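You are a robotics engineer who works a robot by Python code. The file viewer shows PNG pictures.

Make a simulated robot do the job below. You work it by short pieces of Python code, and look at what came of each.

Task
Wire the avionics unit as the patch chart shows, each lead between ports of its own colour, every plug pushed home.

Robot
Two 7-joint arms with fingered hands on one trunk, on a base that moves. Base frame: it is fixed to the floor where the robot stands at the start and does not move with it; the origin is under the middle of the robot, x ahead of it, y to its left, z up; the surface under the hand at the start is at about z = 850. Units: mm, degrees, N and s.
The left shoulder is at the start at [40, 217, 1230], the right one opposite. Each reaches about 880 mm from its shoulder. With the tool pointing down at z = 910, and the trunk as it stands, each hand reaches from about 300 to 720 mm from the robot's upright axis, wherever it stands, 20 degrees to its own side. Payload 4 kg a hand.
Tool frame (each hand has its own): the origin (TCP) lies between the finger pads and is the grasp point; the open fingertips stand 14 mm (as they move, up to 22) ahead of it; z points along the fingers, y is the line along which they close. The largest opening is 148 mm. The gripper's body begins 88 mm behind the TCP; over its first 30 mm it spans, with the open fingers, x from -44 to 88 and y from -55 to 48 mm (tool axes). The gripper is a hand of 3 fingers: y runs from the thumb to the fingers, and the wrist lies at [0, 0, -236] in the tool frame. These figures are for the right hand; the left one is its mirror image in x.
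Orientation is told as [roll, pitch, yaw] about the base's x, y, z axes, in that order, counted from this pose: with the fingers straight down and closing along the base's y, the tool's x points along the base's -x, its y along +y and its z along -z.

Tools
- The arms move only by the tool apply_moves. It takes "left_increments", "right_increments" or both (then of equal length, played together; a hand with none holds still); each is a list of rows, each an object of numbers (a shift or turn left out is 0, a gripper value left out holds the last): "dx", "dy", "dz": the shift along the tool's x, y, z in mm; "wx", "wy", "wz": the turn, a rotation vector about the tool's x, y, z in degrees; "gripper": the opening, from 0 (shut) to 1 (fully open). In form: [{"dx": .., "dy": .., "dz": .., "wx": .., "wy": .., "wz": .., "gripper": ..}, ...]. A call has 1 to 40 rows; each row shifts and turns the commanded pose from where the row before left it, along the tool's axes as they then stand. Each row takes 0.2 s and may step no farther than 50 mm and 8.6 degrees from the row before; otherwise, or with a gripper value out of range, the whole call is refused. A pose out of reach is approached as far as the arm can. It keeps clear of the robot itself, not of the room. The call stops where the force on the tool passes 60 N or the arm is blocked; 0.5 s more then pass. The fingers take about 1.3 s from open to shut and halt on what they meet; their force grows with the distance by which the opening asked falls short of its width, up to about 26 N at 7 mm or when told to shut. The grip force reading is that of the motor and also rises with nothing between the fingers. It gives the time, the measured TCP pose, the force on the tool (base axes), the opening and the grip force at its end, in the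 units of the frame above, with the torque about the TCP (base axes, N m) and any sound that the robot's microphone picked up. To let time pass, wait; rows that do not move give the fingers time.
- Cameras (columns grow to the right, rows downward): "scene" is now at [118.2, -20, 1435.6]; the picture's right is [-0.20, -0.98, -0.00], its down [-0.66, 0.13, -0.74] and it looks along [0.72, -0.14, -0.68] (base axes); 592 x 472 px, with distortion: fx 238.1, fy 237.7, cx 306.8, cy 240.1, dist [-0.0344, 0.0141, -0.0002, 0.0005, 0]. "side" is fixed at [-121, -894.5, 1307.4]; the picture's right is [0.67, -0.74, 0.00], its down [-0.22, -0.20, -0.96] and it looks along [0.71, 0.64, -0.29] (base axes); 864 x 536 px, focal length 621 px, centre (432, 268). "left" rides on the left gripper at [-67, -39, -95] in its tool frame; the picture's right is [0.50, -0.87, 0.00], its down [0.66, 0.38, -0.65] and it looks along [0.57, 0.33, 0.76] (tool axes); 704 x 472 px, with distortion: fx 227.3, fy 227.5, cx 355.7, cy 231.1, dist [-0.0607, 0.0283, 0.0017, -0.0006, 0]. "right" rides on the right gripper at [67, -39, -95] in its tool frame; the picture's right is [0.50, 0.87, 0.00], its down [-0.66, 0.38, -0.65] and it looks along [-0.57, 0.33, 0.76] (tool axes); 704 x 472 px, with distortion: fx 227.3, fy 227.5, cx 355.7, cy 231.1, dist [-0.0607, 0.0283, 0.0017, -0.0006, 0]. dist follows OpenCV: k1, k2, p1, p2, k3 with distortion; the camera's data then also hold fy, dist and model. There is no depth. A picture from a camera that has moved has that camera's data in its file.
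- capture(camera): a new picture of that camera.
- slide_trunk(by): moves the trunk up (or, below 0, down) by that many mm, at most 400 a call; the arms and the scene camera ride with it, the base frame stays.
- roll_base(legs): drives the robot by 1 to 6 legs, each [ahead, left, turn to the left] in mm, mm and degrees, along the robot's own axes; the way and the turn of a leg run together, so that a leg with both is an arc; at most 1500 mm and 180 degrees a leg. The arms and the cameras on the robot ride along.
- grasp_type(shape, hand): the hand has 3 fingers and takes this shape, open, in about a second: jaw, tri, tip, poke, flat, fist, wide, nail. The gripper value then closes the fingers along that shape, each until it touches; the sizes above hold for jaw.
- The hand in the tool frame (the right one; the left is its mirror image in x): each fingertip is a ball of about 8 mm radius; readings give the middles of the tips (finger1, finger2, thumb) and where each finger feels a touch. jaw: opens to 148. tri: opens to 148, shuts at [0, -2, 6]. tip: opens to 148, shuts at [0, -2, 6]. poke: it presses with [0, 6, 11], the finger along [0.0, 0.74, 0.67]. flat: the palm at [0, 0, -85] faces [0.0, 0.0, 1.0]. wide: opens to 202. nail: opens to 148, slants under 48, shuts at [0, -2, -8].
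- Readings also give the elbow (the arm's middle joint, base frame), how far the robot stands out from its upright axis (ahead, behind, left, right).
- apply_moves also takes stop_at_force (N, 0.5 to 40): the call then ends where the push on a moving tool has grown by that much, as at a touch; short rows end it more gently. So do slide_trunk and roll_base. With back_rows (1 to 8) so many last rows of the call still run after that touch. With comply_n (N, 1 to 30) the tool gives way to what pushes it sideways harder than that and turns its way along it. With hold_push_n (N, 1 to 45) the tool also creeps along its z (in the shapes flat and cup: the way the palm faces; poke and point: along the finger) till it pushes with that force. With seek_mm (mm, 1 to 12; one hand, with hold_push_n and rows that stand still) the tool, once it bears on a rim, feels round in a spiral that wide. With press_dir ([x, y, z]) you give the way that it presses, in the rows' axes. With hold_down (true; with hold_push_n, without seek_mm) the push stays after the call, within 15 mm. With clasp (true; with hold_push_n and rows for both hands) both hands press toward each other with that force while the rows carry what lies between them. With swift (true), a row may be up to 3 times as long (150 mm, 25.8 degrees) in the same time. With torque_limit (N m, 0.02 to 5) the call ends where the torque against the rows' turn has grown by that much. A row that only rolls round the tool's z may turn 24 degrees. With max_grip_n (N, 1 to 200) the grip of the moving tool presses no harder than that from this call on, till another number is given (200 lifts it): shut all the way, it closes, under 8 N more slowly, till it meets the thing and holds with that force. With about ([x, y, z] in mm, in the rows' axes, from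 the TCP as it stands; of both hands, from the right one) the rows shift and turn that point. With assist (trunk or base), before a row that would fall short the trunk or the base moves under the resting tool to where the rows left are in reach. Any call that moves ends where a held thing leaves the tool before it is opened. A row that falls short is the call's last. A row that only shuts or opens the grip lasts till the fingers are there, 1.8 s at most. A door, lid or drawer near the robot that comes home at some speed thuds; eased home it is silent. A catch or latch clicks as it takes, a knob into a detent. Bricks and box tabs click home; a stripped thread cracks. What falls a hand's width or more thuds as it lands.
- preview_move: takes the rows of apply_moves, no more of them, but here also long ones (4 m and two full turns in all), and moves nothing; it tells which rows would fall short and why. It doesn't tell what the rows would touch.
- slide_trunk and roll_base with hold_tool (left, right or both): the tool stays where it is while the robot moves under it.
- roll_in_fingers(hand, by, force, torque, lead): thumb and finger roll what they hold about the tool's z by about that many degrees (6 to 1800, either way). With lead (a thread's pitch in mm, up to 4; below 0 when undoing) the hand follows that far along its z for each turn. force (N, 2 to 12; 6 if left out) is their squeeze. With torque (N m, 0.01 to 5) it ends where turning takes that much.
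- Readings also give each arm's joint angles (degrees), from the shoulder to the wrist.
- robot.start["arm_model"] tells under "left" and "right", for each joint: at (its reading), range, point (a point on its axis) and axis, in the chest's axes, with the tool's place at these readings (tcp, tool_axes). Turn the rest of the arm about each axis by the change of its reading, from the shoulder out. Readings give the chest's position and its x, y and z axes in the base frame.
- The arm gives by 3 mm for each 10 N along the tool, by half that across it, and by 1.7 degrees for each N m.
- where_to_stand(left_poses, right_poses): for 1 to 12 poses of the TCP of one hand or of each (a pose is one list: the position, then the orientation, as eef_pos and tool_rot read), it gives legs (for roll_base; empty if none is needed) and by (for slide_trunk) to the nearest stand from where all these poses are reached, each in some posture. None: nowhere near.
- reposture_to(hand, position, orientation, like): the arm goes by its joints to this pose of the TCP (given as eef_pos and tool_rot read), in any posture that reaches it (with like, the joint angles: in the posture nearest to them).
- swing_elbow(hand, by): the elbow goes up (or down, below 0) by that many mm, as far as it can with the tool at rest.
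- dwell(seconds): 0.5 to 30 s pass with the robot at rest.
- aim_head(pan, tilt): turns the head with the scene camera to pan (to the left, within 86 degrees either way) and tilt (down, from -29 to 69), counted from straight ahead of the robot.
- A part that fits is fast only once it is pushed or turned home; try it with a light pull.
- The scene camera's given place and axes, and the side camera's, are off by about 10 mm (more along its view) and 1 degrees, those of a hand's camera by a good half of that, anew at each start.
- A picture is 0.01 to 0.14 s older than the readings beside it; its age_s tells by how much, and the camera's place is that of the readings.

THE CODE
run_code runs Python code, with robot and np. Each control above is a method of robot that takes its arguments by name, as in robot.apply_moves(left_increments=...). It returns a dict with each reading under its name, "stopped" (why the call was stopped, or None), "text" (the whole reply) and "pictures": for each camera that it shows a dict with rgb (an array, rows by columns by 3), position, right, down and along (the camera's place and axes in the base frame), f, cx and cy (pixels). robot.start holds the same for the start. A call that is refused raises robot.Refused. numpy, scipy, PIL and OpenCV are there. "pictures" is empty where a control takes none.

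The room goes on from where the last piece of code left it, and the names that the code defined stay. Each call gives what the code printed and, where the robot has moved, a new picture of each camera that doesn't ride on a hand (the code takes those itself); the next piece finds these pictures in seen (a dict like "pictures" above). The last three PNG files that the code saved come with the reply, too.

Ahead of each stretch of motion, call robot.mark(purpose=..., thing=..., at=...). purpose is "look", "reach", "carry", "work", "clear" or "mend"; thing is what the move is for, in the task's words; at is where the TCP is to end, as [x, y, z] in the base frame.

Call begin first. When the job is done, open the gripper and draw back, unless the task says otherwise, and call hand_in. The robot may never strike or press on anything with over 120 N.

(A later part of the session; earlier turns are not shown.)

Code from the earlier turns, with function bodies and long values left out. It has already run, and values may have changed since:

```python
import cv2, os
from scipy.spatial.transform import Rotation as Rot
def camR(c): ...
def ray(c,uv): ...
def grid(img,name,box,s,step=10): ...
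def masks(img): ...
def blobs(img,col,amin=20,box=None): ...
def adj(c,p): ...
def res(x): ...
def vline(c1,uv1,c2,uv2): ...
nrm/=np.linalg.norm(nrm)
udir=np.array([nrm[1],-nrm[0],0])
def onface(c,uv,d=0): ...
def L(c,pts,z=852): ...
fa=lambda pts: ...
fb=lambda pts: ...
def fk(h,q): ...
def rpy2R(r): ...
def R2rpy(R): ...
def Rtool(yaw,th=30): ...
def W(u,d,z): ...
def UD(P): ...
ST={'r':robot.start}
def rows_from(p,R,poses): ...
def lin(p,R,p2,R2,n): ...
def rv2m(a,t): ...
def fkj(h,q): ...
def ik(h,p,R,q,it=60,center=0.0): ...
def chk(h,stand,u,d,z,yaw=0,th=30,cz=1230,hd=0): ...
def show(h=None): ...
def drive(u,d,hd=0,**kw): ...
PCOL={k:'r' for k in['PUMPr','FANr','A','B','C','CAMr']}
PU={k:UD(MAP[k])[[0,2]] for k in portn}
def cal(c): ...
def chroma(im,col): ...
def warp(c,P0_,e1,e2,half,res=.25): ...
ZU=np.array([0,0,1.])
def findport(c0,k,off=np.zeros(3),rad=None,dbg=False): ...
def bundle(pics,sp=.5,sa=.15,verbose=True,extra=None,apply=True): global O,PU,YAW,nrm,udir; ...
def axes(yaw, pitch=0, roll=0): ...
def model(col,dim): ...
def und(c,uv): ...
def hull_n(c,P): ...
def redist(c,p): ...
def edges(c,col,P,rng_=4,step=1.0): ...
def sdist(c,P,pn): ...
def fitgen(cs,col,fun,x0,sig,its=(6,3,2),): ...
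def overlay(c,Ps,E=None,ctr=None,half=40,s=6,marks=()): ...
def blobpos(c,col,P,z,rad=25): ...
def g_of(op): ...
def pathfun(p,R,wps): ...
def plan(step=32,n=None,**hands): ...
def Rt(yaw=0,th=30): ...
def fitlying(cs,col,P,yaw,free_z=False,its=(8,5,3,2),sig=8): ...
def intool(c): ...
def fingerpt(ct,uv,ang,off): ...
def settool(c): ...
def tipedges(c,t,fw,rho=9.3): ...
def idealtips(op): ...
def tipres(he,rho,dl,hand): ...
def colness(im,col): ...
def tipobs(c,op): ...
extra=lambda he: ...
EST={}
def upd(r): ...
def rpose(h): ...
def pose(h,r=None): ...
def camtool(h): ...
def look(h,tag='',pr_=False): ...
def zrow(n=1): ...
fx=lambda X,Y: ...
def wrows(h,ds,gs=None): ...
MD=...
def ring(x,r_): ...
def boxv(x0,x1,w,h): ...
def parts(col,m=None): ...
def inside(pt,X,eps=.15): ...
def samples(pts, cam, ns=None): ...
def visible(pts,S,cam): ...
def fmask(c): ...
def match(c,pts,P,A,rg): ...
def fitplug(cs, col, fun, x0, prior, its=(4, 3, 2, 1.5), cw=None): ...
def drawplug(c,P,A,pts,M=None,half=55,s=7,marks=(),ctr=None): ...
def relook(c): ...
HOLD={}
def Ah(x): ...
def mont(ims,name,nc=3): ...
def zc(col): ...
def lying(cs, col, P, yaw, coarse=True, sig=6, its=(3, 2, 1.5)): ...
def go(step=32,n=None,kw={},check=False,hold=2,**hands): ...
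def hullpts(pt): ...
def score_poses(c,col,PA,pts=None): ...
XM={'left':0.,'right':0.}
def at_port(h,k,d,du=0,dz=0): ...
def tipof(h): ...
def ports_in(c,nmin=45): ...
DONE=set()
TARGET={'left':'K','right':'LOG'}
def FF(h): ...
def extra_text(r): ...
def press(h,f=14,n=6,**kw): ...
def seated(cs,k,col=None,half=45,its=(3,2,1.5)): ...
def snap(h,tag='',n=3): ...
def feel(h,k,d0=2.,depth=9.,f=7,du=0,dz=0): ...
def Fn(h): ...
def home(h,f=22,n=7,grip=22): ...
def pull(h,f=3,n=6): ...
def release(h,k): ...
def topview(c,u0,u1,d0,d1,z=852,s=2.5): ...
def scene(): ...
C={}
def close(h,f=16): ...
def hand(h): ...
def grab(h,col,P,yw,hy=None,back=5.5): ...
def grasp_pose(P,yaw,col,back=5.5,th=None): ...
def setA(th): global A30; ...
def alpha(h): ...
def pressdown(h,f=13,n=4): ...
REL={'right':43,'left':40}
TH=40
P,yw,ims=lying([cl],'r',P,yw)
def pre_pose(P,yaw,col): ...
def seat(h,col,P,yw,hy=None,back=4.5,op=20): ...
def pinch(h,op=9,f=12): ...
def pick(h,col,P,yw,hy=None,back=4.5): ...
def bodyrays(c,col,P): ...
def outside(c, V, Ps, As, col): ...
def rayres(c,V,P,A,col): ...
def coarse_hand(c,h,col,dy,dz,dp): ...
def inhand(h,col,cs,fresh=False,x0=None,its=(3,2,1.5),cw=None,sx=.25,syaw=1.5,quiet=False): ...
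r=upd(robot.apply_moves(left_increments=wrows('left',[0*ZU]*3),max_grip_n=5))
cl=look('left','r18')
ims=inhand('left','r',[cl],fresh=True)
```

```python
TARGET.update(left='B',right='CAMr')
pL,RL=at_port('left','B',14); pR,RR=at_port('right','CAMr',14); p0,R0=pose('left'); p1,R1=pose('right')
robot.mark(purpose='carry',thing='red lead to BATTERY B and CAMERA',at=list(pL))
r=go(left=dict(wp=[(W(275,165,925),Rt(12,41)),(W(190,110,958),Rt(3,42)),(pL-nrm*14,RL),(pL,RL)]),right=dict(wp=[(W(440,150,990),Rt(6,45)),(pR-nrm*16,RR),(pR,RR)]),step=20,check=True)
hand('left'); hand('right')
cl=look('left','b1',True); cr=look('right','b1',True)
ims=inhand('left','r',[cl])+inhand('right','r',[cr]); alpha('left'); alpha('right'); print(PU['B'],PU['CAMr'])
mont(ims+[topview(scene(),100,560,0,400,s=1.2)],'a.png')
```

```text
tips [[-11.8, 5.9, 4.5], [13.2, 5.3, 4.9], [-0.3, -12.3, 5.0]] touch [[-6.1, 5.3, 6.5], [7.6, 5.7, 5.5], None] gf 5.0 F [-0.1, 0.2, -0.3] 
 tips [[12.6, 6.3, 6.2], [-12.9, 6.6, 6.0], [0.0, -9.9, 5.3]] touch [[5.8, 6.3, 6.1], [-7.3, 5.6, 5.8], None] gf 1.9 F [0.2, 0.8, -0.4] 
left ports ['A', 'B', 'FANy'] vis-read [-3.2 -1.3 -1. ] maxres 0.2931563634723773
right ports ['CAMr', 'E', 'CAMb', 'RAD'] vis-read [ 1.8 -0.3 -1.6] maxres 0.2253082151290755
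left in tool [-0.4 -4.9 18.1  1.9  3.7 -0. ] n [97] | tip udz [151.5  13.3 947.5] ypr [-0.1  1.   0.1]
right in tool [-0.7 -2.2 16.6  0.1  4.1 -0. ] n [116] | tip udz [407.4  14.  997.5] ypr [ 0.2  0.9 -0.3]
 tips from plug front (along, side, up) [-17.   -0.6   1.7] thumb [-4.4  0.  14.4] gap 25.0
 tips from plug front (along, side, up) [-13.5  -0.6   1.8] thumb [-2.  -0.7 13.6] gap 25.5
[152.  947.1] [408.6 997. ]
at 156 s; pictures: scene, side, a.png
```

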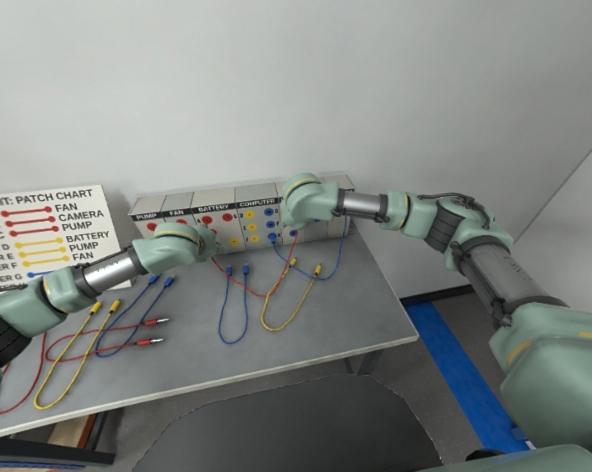

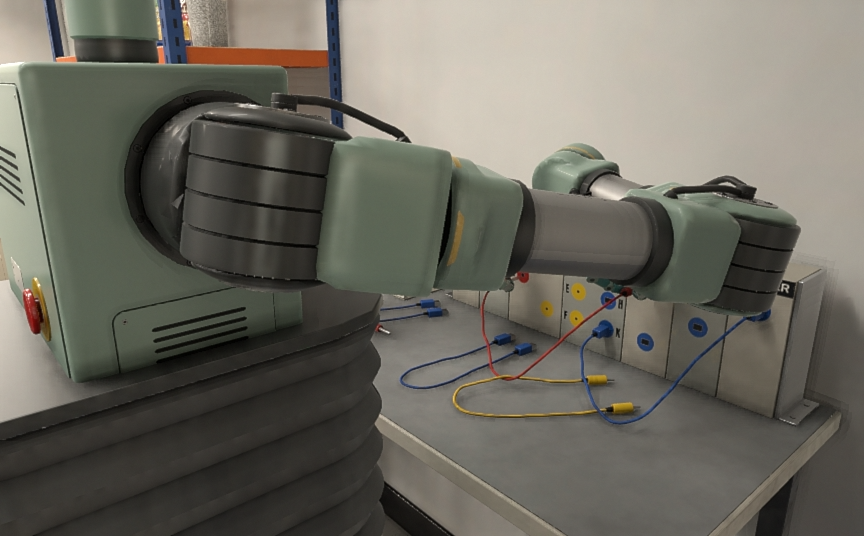

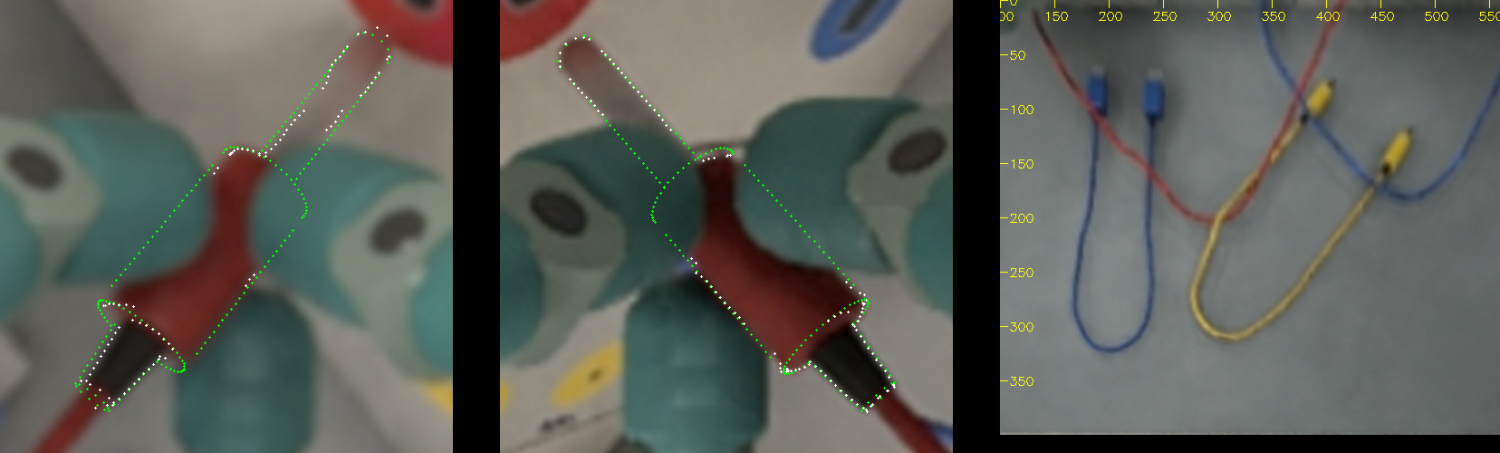

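```python
def feel(h,k,d0=3.,depth=9.,f=7,du=0,dz=0):
    robot.mark(purpose='work',thing='plug into port '+k,at=list(at_port(h,k,-MD[HOLD[h]['col']]['pl'])[0]))
    p,R=pose(h); p1,R1=at_port(h,k,d0,du,dz); n=int(np.ceil(np.linalg.norm(p1-p)/5))
    ps=lin(p,R,p1,R1,max(n,1)); m=int(np.ceil((depth+d0)/3)); ps+=lin(p1,R1,p1+nrm*(depth+d0),R1,m)
    r=robot.apply_moves(**{h+'_increments':rows_from(p,R,ps)},stop_at_force=f); ST['r']=r; EST.clear()
    c=look(h,'feel'); t=UD(tipof(h))
    print('feel',k,(r['stopped'] or 'no stop')[:60],'of',len(ps),'tip-port',t-[PU[k][0],0,PU[k][1]],'F',Fn(h),r.get('heard')); hand(h)
    H=HOLD[h]; p,R=pose(h)
    return t[1],c,drawplug(c,p+R@H['P'],R@H['A'],parts(H['col']),half=55,s=5)
d,cr,im=feel('right','CAMr',depth=15,f=4); mont([im],'a.png')
```

```text
feel CAMr stopped in row 9 (right hand): the held thing left the tool; of 9 tip-port [ -0.  -12.3   0.1] F [-0.6 -1.1  1.3] None
 tips [[12.8, 4.5, 4.5], [-13.2, 3.9, 5.9], [0.3, -9.9, 4.0]] touch [[5.9, 7.0, 8.4], [-7.0, 6.2, 7.8], None] gf 2.1 F [1.2, 0.5, 1.3]
at 158 s; pictures: scene, side, a.png
```

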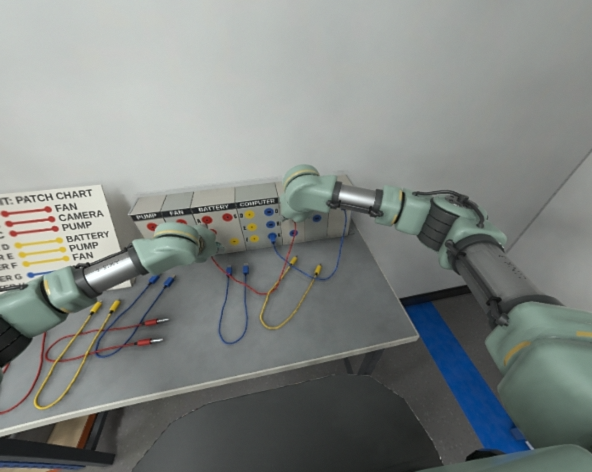

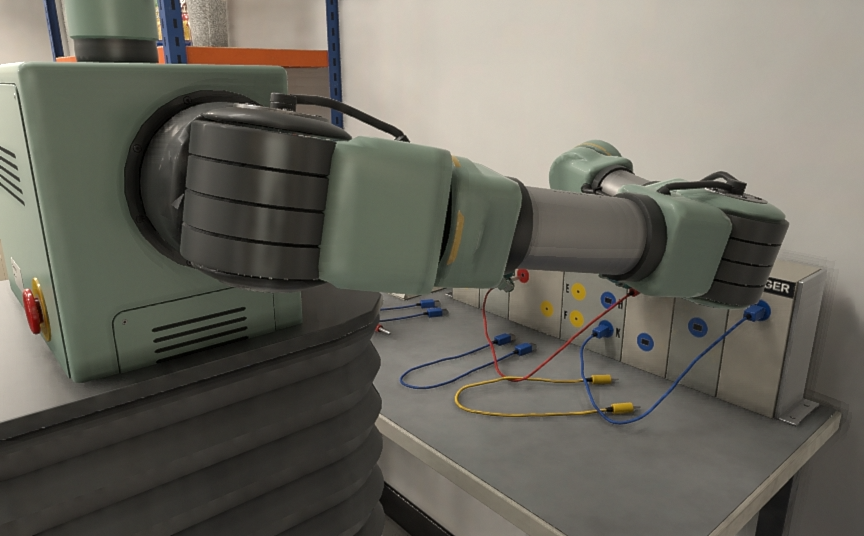

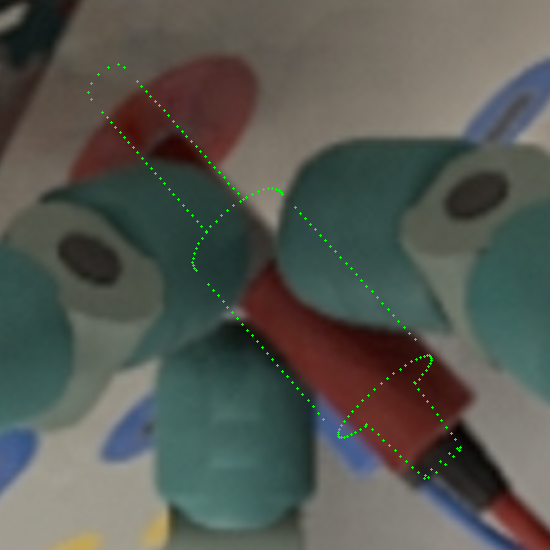

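```python
cl=look('left','b2')
setA(43); x0=coarse_hand(cr,'right','r',np.arange(0,14,.7),np.arange(3,16,.7),np.arange(-6,14,2.)); print(x0)
H1=dict(HOLD['right']); ims=inhand('right','r',[cr],x0=x0); alpha('right'); H=HOLD['right']; p,R=pose('right')
Pk=W(PU['CAMr'][0],0,PU['CAMr'][1])
mont([drawplug(cr,p+R@H['P'],R@H['A'],parts('r'),half=60,s=6,marks=[Pk]),drawplug(cl,p+R@H['P'],R@H['A'],parts('r'),half=36,s=10,marks=[Pk])],'a.png')
im,g_,_=warp(C['lk1'],W(PU['CAMr'][0],0,PU['CAMr'][1]),udir,-ZU,10,.05); im2,g_,_=warp(C['lk1'],W(PU['E'][0],0,PU['E'][1]),udir,-ZU,10,.05); mont([im,im2],'b.png')
```

```text
[-0.5  4.2 12.8  0.   8.   0. ]
right in tool [-0.1  3.1 11.7 -1.9 12.6  0. ] n [128] | tip udz [ 410.2   -4.8 1001.1] ypr [-2.   8.5  0.2]
 tips from plug front (along, side, up) [-4.6 -0.   4.7] thumb [ 6.3 -0.2 13.7] gap 26.0
at 158 s; pictures: a.png, b.png
```

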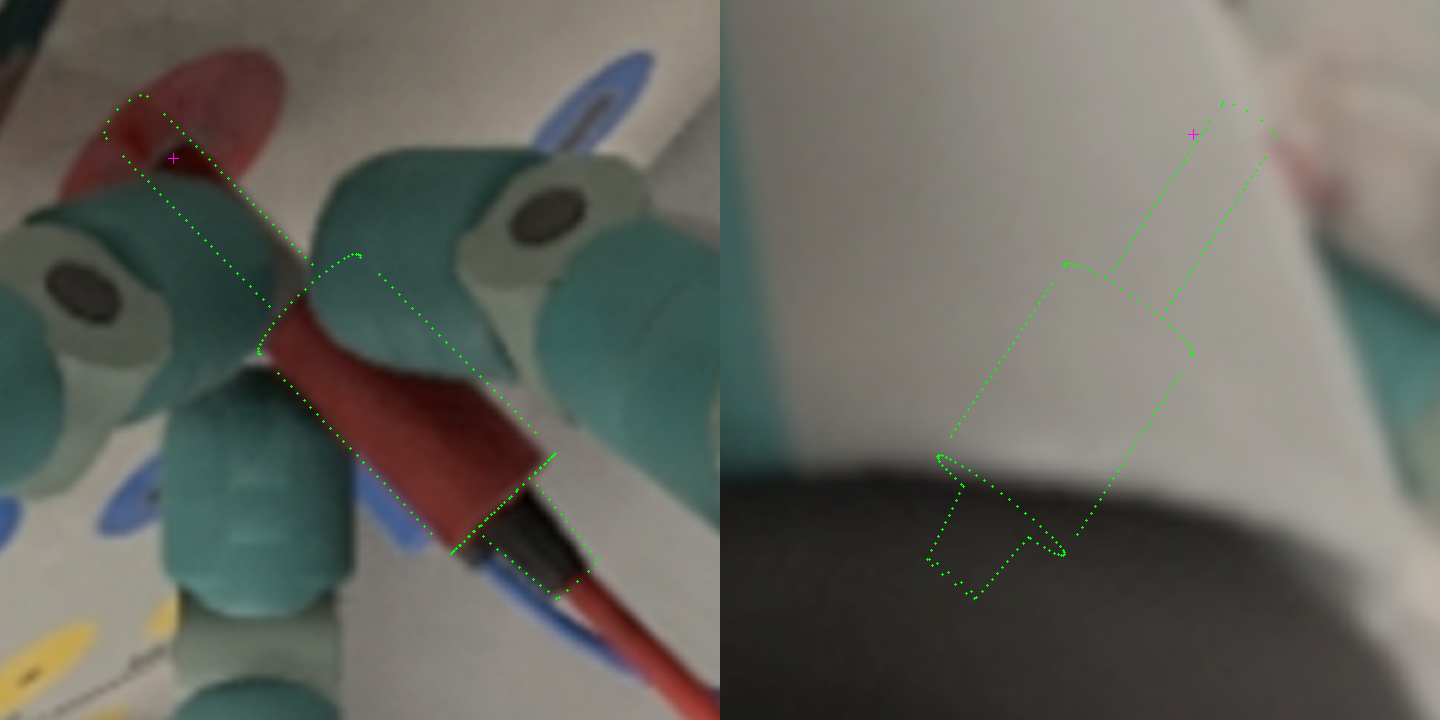

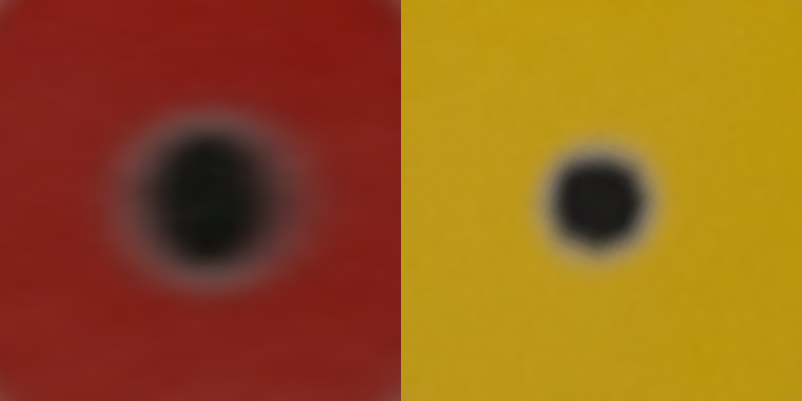

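```python
r=upd(robot.dwell(seconds=1.5)); print(FF('right'),r['right_moment']); hand('right')
r=upd(robot.apply_moves(right_increments=wrows('right',[-ZU*.75,-ZU*.75]+[0*ZU]*6))); print(FF('right')); hand('right')
cr=look('right','b3'); print(UD(pose('right')[0]))
def fitport(c,k,g0):
    col=PCOL[k]; Pk=W(PU[k][0],0,PU[k][1]); pts=parts(col)
    def fun(x):
        A=axes(x[1],x[2]); q=[pts[0],(pts[1][0],0,max(1.,x[0]))+pts[1][3:],pts[2]]; return Pk+udir*x[3]+ZU*x[4]-A[:,0]*x[0],A,q
    G=[np.array([g_,0,pi,0,0]) for g_ in np.arange(max(-1,g0-8),g0+8,.6) for pi in np.arange(-6,16,1.5)]
    s_=score_poses(c,col,[fun(x)[:2] for x in G],fun(G[len(G)//2])[2]); x0=G[int(np.argmax(s_))]
    x,M,f=fitplug([c],col,fun,x0,lambda x:np.r_[(x[0]-x0[0])/4,x[1]/1.5,x[2]/8,x[3:]/.25],(3,2,1.5))
    print('in port',k,'gap,yaw,pitch,du,dz',x,'n',len(M[0]['idx'])); return x,fun(x),drawplug(c,*fun(x),M[0],half=60,s=5)
x,PA,im=fitport(cr,'CAMr',23); p,R=pose('right'); t=np.array(r['right_fingertips']); print(PA[1].T@(p+R@(t[0]+t[1])/2-PA[0])); mont([im],'a.png')
```

```text
[-0.7 -1.3  2.8] [-0.03, -0.05, 0.0]
 tips [[12.1, 5.7, 6.0], [-12.6, 6.2, 6.0], [0.3, -11.3, 6.1]] touch [[5.8, 7.9, 8.9], [-7.1, 7.5, 9.1], None] gf 0.1 F [1.9, 0.0, 2.9] 
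[-0.9 -1.4  4.3]
 tips [[12.1, 5.7, 6.0], [-12.6, 6.2, 6.0], [0.3, -11.3, 6.1]] touch [[6.1, 7.7, 8.3], [-5.9, 8.3, 8.9], None] gf 0.2 F [1.2, 0.8, 4.4] 
[ 409.1   28.2 1008.2]
in port CAMr gap,yaw,pitch,du,dz [22.1 -1.4  7.8 -0.2  0.1] n 146
[-5.7 -1.1  6.6]
at 161 s; pictures: scene, side, a.png
```

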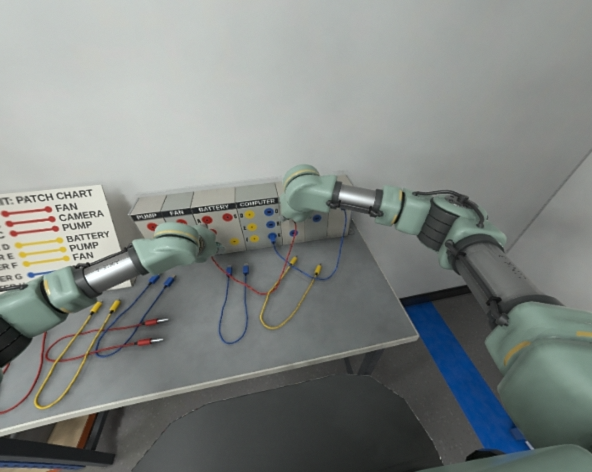

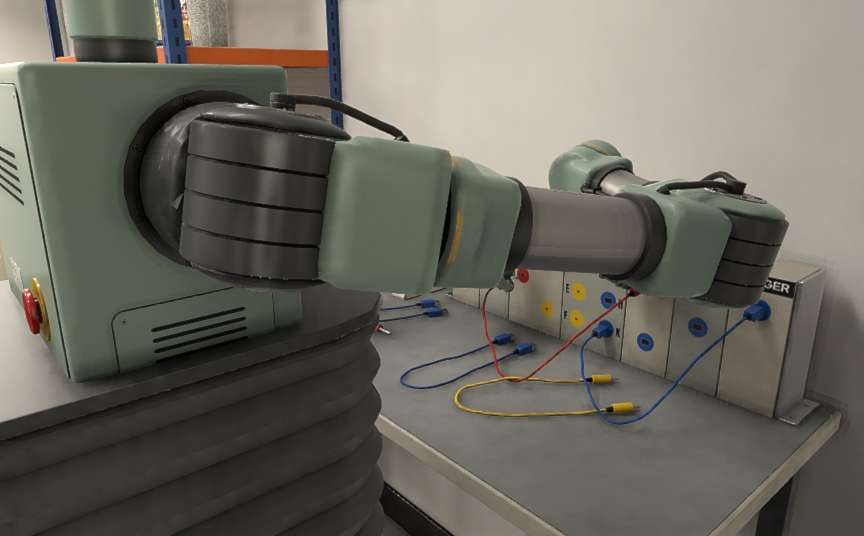

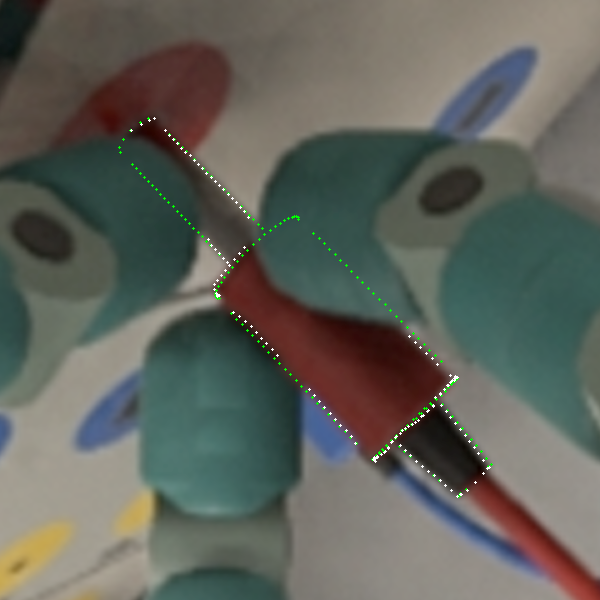

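```python
def chuck_pose(PA,th=16,back=19.):
    P,A=PA[:2]; R=Rt(0,th); return P-A[:,0]*back-R@np.array([0,1.5,6.]),R
def regrip_move(h,k,PA):
    p0,R0=pose(h); p,R=chuck_pose(PA); n=max(4,int(np.ceil(np.degrees(Rot.from_matrix(R0.T@R).magnitude())/7.5)))
    ps=[(p0,R0,g_of(27))]+lin(p0,R0,p,R,n)+[(p,R)]*2
    r=upd(robot.apply_moves(**{h+'_increments':rows_from(p0,R0,ps)})); print('regrip',extra_text(r),Fn(h),r.get(h+'_touch'))
    HOLD.pop(h,None); c=look(h,'regrip'); x,PA,im=fitport(c,k,UD(PA[0])[1]); p,R=pose(h)
    print(' chuck centre from plug front',PA[1].T@(p+R@[0,1.5,6]-PA[0])); return x,PA,im
robot.mark(purpose='work',thing='red plug into CAMERA',at=list(at_port('right','CAMr',-20)[0]))
x,PA,im=regrip_move('right','CAMr',PA); mont([im],'a.png')
```

```text
regrip [] [-0.6  0.3  0.2] None
in port CAMr gap,yaw,pitch,du,dz [21.7 -4.3  9.8 -0.3  0.2] n 156
 chuck centre from plug front [-21.4  -2.5   0.1]
at 164 s; pictures: scene, side, a.png
```

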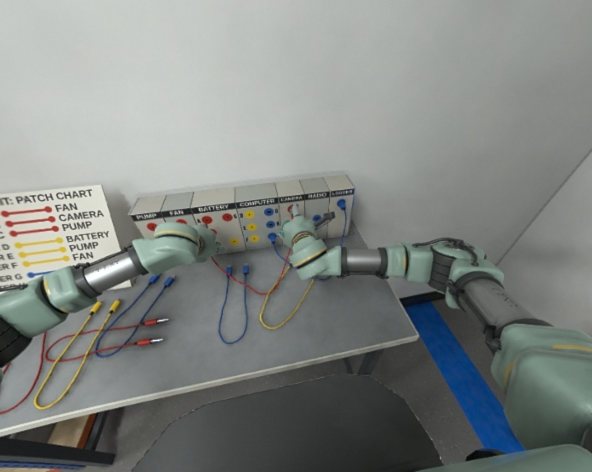

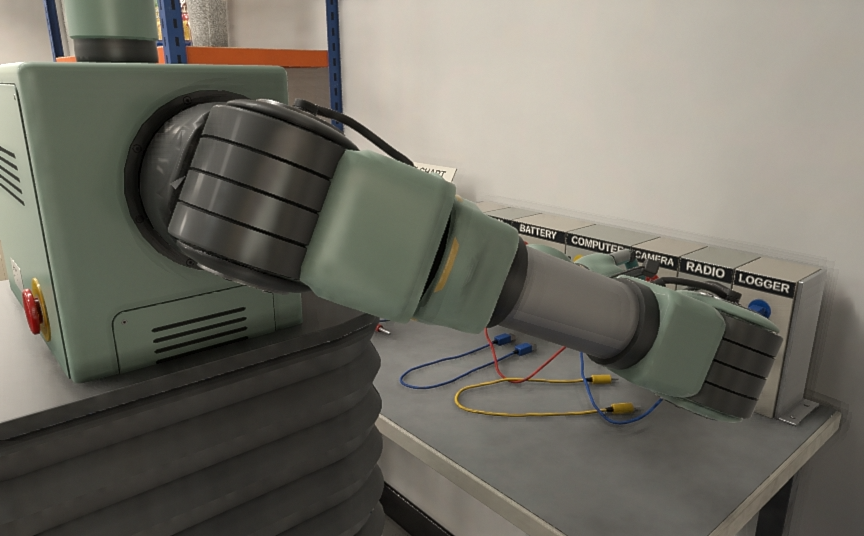

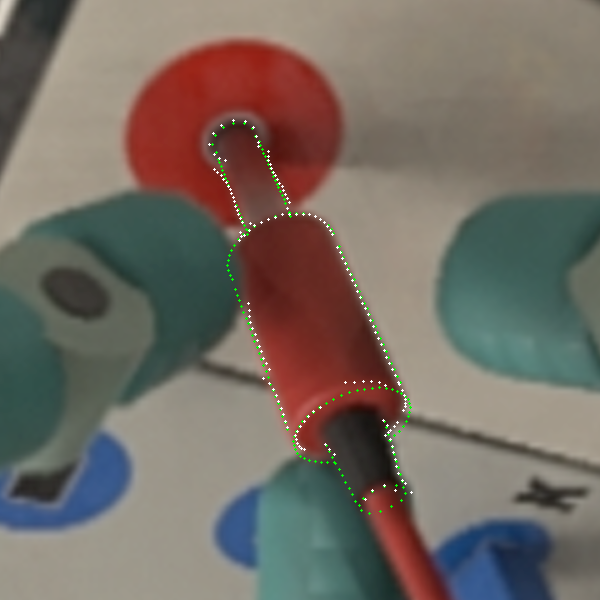

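```python
def chuck(h,k,gap,grip=18):
    Pk=W(PU[k][0],0,PU[k][1]); PA0=(Pk-nrm*gap,axes(0)); p,R=chuck_pose(PA0); p0,R0=pose(h); pm=(p+p0)/2
    r=upd(robot.apply_moves(**{h+'_increments':rows_from(p0,R0,[(pm,R,0.),(pm,R),(p,R),(p,R),(p,R)])},max_grip_n=grip)); hand(h)
    HOLD[h]=dict(col=PCOL[k],P=R.T@(PA0[0]-p),A=R.T@PA0[1]); t=r.get(h+'_touch')
    return bool(t) and sum(x is not None for x in t)==3
if chuck('right','CAMr',x[0]):
    sn=home('right',22,n=9,grip=20); hand('right')
    cr=look('right','b4'); x,PA,im=fitport(cr,'CAMr',4); mont([im],'a.png')
```

```text
tips [[12.5, 5.8, 5.2], [-10.4, 5.6, 4.0], [0.0, -10.8, 5.7]] touch [[7.6, 4.1, 4.4], [-5.8, 4.3, 3.6], [1.2, -6.1, 6.6]] gf 18.3 F [0.6, 0.5, 0.5] 
home t 167.8 F [ 2.9 16.7  3.9] tip d -18.7 [] gf 19.9
 tips [[12.0, 7.7, 5.1], [-9.9, 6.1, 5.5], [-0.3, -9.2, 3.9]] touch [[7.6, 5.8, 4.0], [-5.9, 3.9, 3.9], [1.6, -5.8, 6.0]] gf 19.9 F [-16.9, -0.9, 3.9] 
in port CAMr gap,yaw,pitch,du,dz [10.2 -1.6  2.4 -0.2  0.1] n 86
at 168 s; pictures: scene, side, a.png
```

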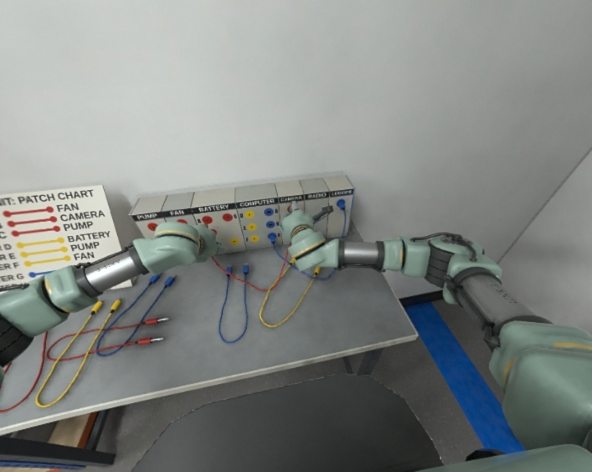

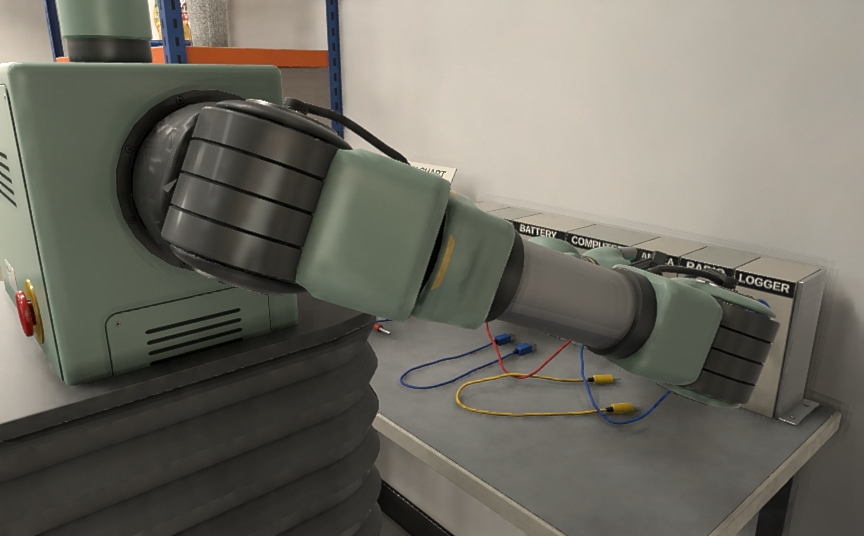

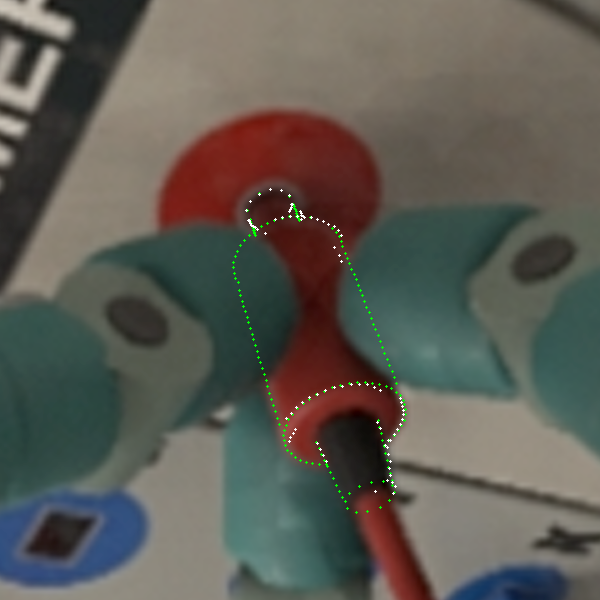

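```python
sn=home('right',26,n=8,grip=24); hand('right')
cr=look('right','b5'); x,PA,im=fitport(cr,'CAMr',3); mont([im],'a.png')
```

```text
home t 169.8 F [ 3.2 23.4  5.1] tip d -30.5 ['heard: snap'] gf 24.0
 tips [[12.0, 7.7, 5.1], [-10.3, 5.3, 3.7], [-0.3, -9.2, 3.9]] touch [[8.6, 4.9, 3.8], [-6.1, 4.7, 4.2], [0.4, -5.1, 5.0]] gf 24.0 F [-23.6, -0.3, 5.1] snap
in port CAMr gap,yaw,pitch,du,dz [ 0.1 -1.4  1.5 -0.1  0. ] n 55
at 170 s; pictures: scene, side, a.png
```

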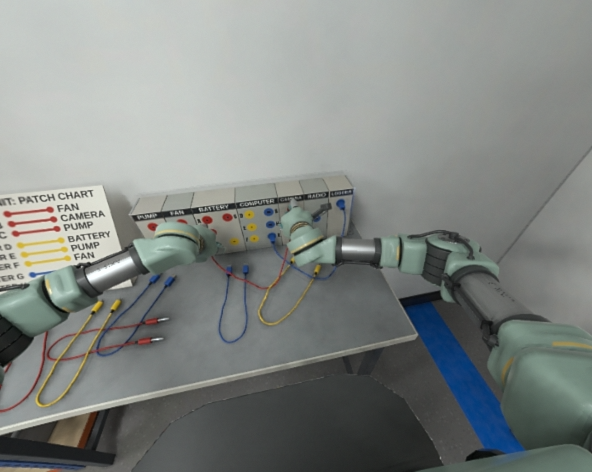

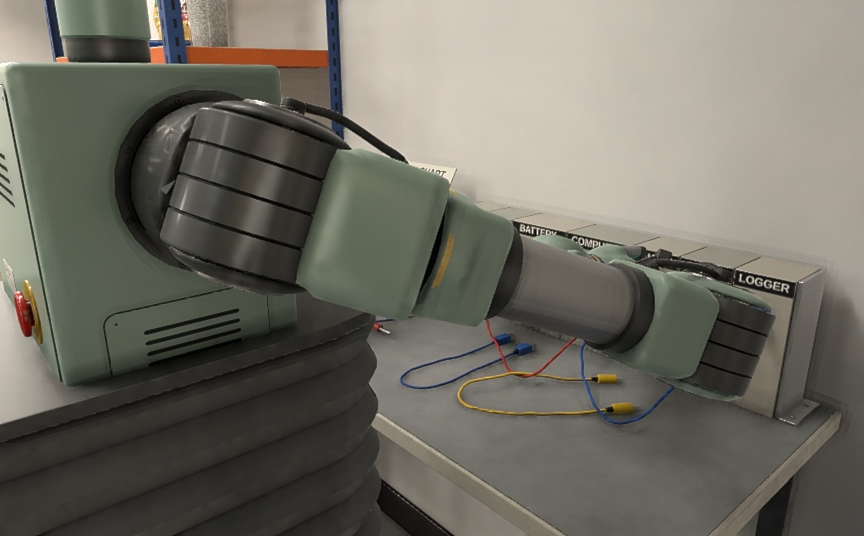

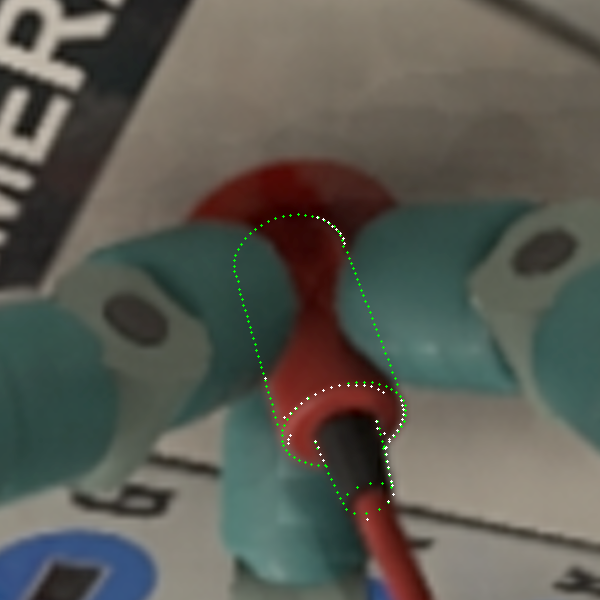

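```python
def release(h,k,op=30,back=45,up=26):
    robot.mark(purpose='clear',thing='plug in '+k,at=list(pose(h)[0]-nrm*back+ZU*up))
    rel=max(0,-Fn(h)[1])*.45; w=np.array([.15,.33,.35,.17])
    r=upd(robot.apply_moves(**{h+'_increments':wrows(h,[nrm*rel,0*ZU]+[(-nrm*back+ZU*up)*a_ for a_ in w]+[0*ZU],[None,g_of(op)]+[None]*5)},max_grip_n=16))
    if extra_text(r): print(extra_text(r))
    HOLD.pop(h,None); DONE.add(k); TARGET.pop(h,None)
    c=look(h,'rel'); return [fitport(c,k,3)[2]]
if pull('right',3,7):
    ims=release('right','CAMr')
    cl=look('left','b6',True); ims+=inhand('left','r',[cl]); alpha('left'); hand('left'); mont(ims,'a.png')
```

```text
pull F [-0.5 -6.9  2.1] went back 2.6 []
in port CAMr gap,yaw,pitch,du,dz [ 1.4  0.8  0.7 -0.1  0. ] n 97
left ports ['A', 'B', 'FANy'] vis-read [-1.1 -0.3  0.6] maxres 0.3152373981176311
left in tool [-0.2 -6.5 17.6  1.4  5.1  0. ] n [91] | tip udz [152.1  12.5 949.5] ypr [-0.6  2.6  0. ]
 tips from plug front (along, side, up) [-17.7  -0.5   0.6] thumb [-4.8  0.2 13. ] gap 25.0
 tips [[-11.8, 5.9, 4.5], [13.2, 5.3, 4.9], [-0.3, -12.3, 5.0]] touch [[-6.4, 5.5, 6.5], [7.2, 6.0, 4.1], None] gf 5.2 F [0.2, 0.8, -0.1]
at 174 s; pictures: scene, side, a.png
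```

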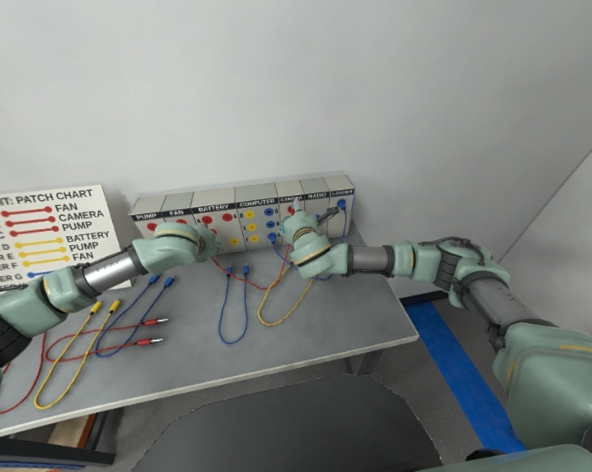

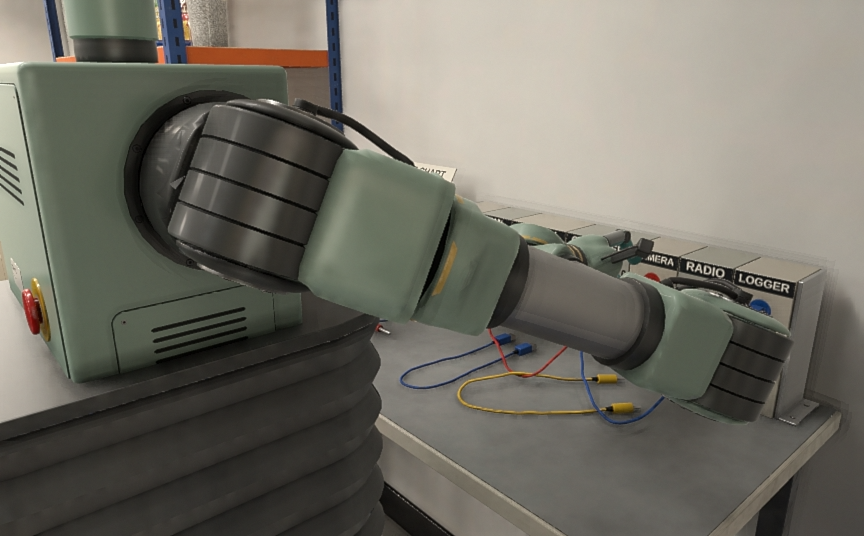

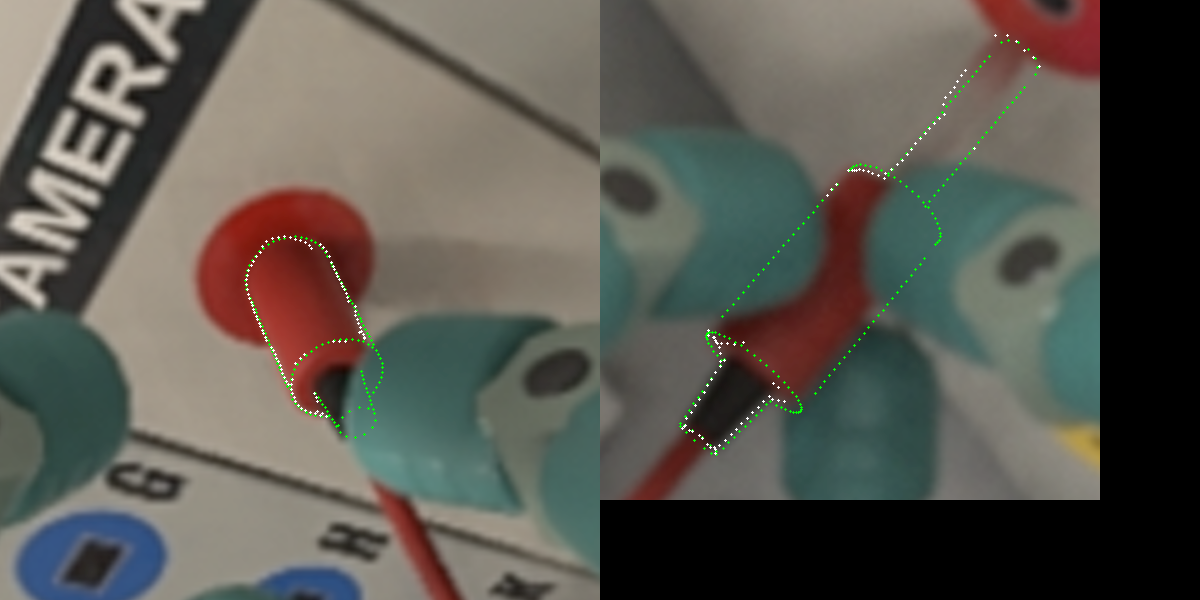

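```python
H=HOLD['left']; x=H['x'].copy(); x[1:3]=[-5.7,17.9]; x[4]=4.4; setA(REL['left']); H.update(x=x,P=x[:3],A=Ah(x))
d,cl,im=feel('left','B',depth=10,f=3.5)
x,PA,im2=fitport(cl,'B',27.5+d); mont([im,im2],'a.png')
```

```text
feel B stopped in row 8 (left hand): the force on the tool changed  of 8 tip-port [ 1.  -6.2 -0.4] F [-1.1 -0.3  0.4] None
 tips [[-11.8, 5.9, 4.5], [12.4, 5.6, 3.9], [-0.4, -11.4, 3.0]] touch [[-5.7, 5.5, 6.3], [6.8, 5.5, 5.1], None] gf 5.4 F [0.4, 1.1, 0.4] 
in port B gap,yaw,pitch,du,dz [23.5  4.7  8.1  0.3  0.3] n 124
at 176 s; pictures: scene, side, a.png
```

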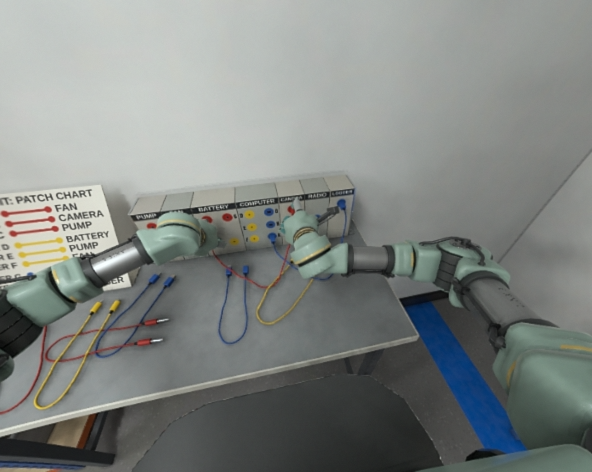

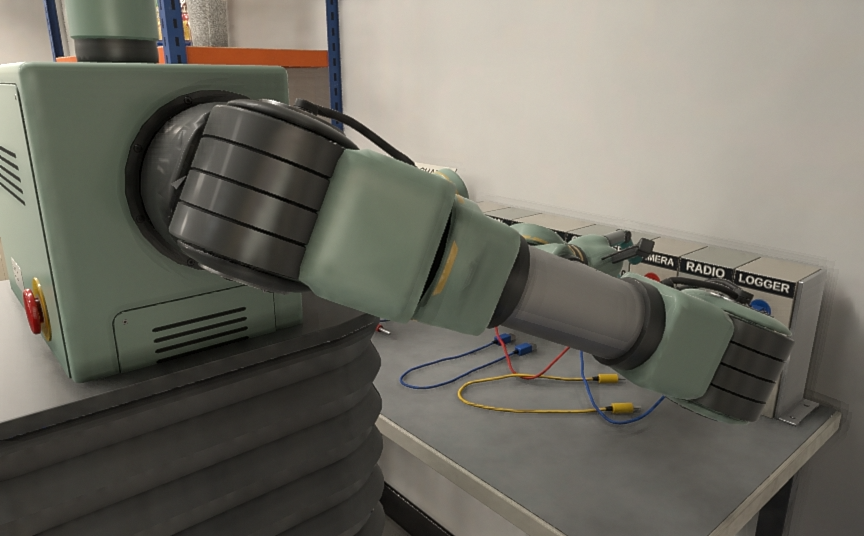

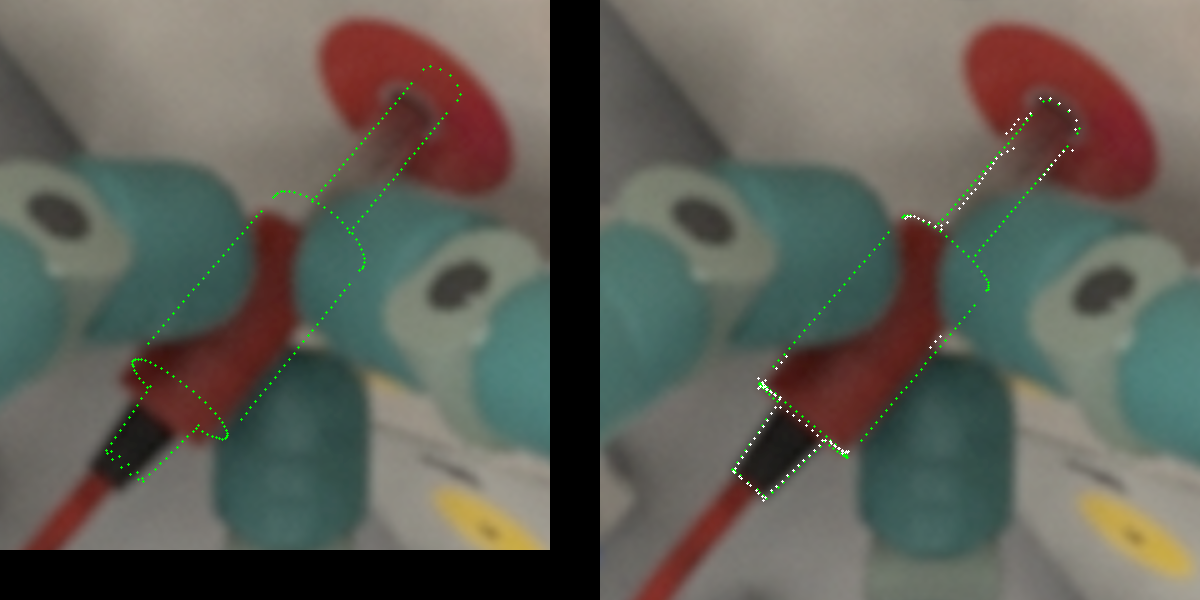

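```python
r=upd(robot.apply_moves(left_increments=wrows('left',[0*ZU,nrm*2,nrm*2,nrm*1.5,0*ZU,0*ZU]),max_grip_n=9)); print(Fn('left')); hand('left')
cl=look('left','b7'); x,PA,im2=fitport(cl,'B',21); p,R=pose('left'); t=np.array(r['left_fingertips']); print(PA[1].T@(p+R@(t[0]+t[1])/2-PA[0])); mont([im2],'a.png')
```

```text
[0.5 6.2 1.3]
 tips [[-10.4, 4.0, 4.3], [11.2, 2.7, 3.6], [-0.3, -7.6, 1.8]] touch [[-6.0, 5.7, 8.3], [6.3, 5.4, 8.7], None] gf 9.0 F [-6.2, 0.3, 1.3] 
in port B gap,yaw,pitch,du,dz [22.3  3.2  9.4  0.2  0.2] n 115
[-11.8   2.4   9.5]
at 177 s; pictures: scene, side, a.png
```

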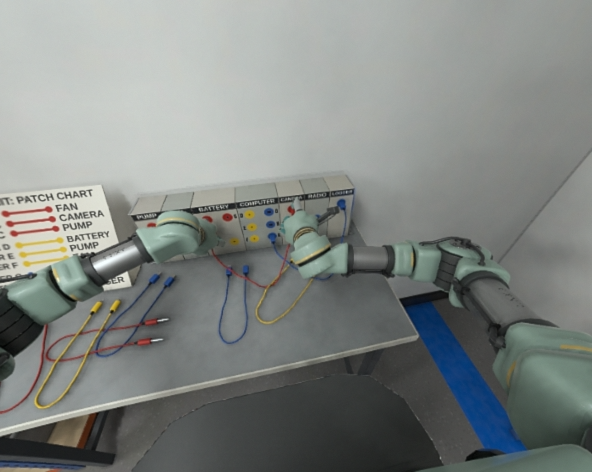

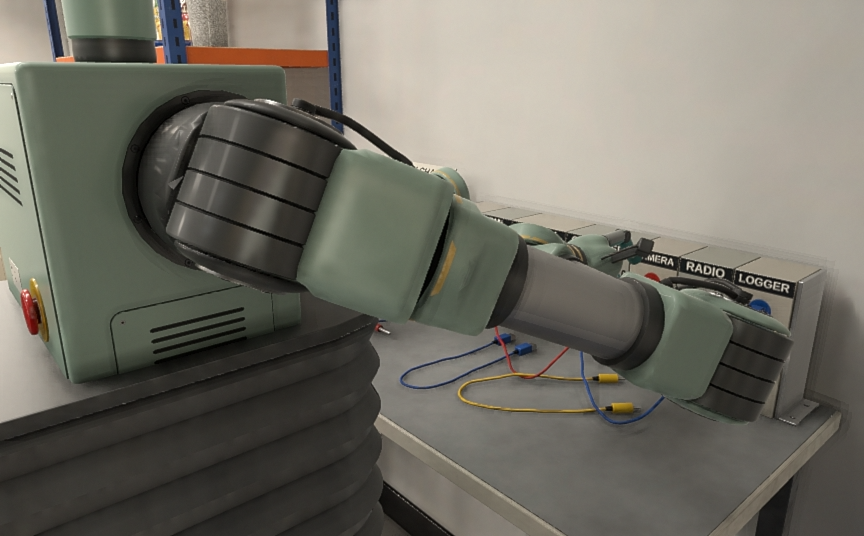

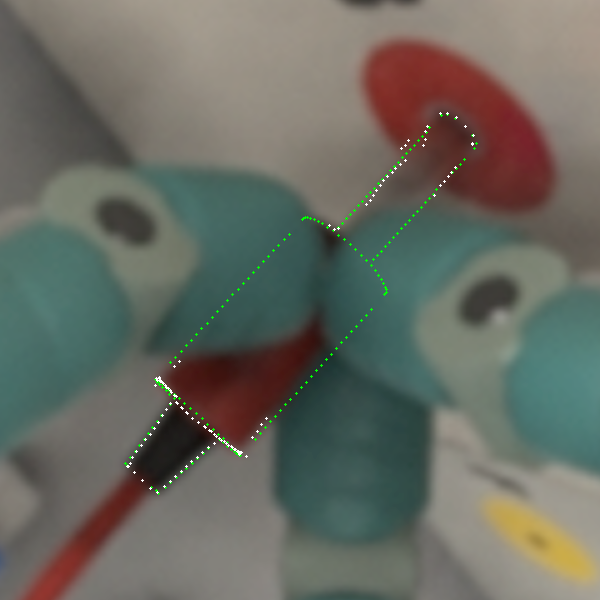

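```python
def finish(h,k,PA,f=26):
    x,PA,im=regrip_move(h,k,PA); ims=[im]
    if not(x[0]<MD[PCOL[k]]['pl'] and x[2]<16): print('not hanging?'); return False,ims
    if not chuck(h,k,x[0]): print('chuck failed'); return False,ims
    sn=home(h,f,n=int(np.clip(6+x[0]/3.2,7,14)),grip=24)
    if not sn: sn=home(h,f+4,n=6,grip=26)
    if not sn or not pull(h,3,7):
        c=look(h,'nosnap'); ims.append(fitport(c,k,4)[2]); return False,ims
    return True,ims+release(h,k)
PA=(W(PU['B'][0],22.2,PU['B'][1]-3),axes(0,7))
ok,ims=finish('left','B',PA); print(ok); mont(ims,'a.png')
```

```text
regrip [] [0.3 0.2 0.9] None
in port B gap,yaw,pitch,du,dz [22.3  4.9  9.8 -0.1  0.1] n 151
 chuck centre from plug front [-17.7   3.3   0.1]
 tips [[-10.5, 5.9, 5.2], [10.7, 4.7, 4.3], [0.2, -11.1, 4.4]] touch [[-7.5, 3.9, 5.2], [6.2, 4.0, 5.3], [-0.1, -5.8, 6.3]] gf 17.3 F [0.2, 0.8, 0.3] 
home t 184.6 F [-5.  14.9  4.3] tip d -29.5 ['heard: snap'] gf 23.7
pull F [-0.8 -4.3  1.8] went back 2.3 []
in port B gap,yaw,pitch,du,dz [ 2.2 -2.1 -1.9 -0.  -0.2] n 85
True
at 189 s; pictures: scene, side, a.png
```

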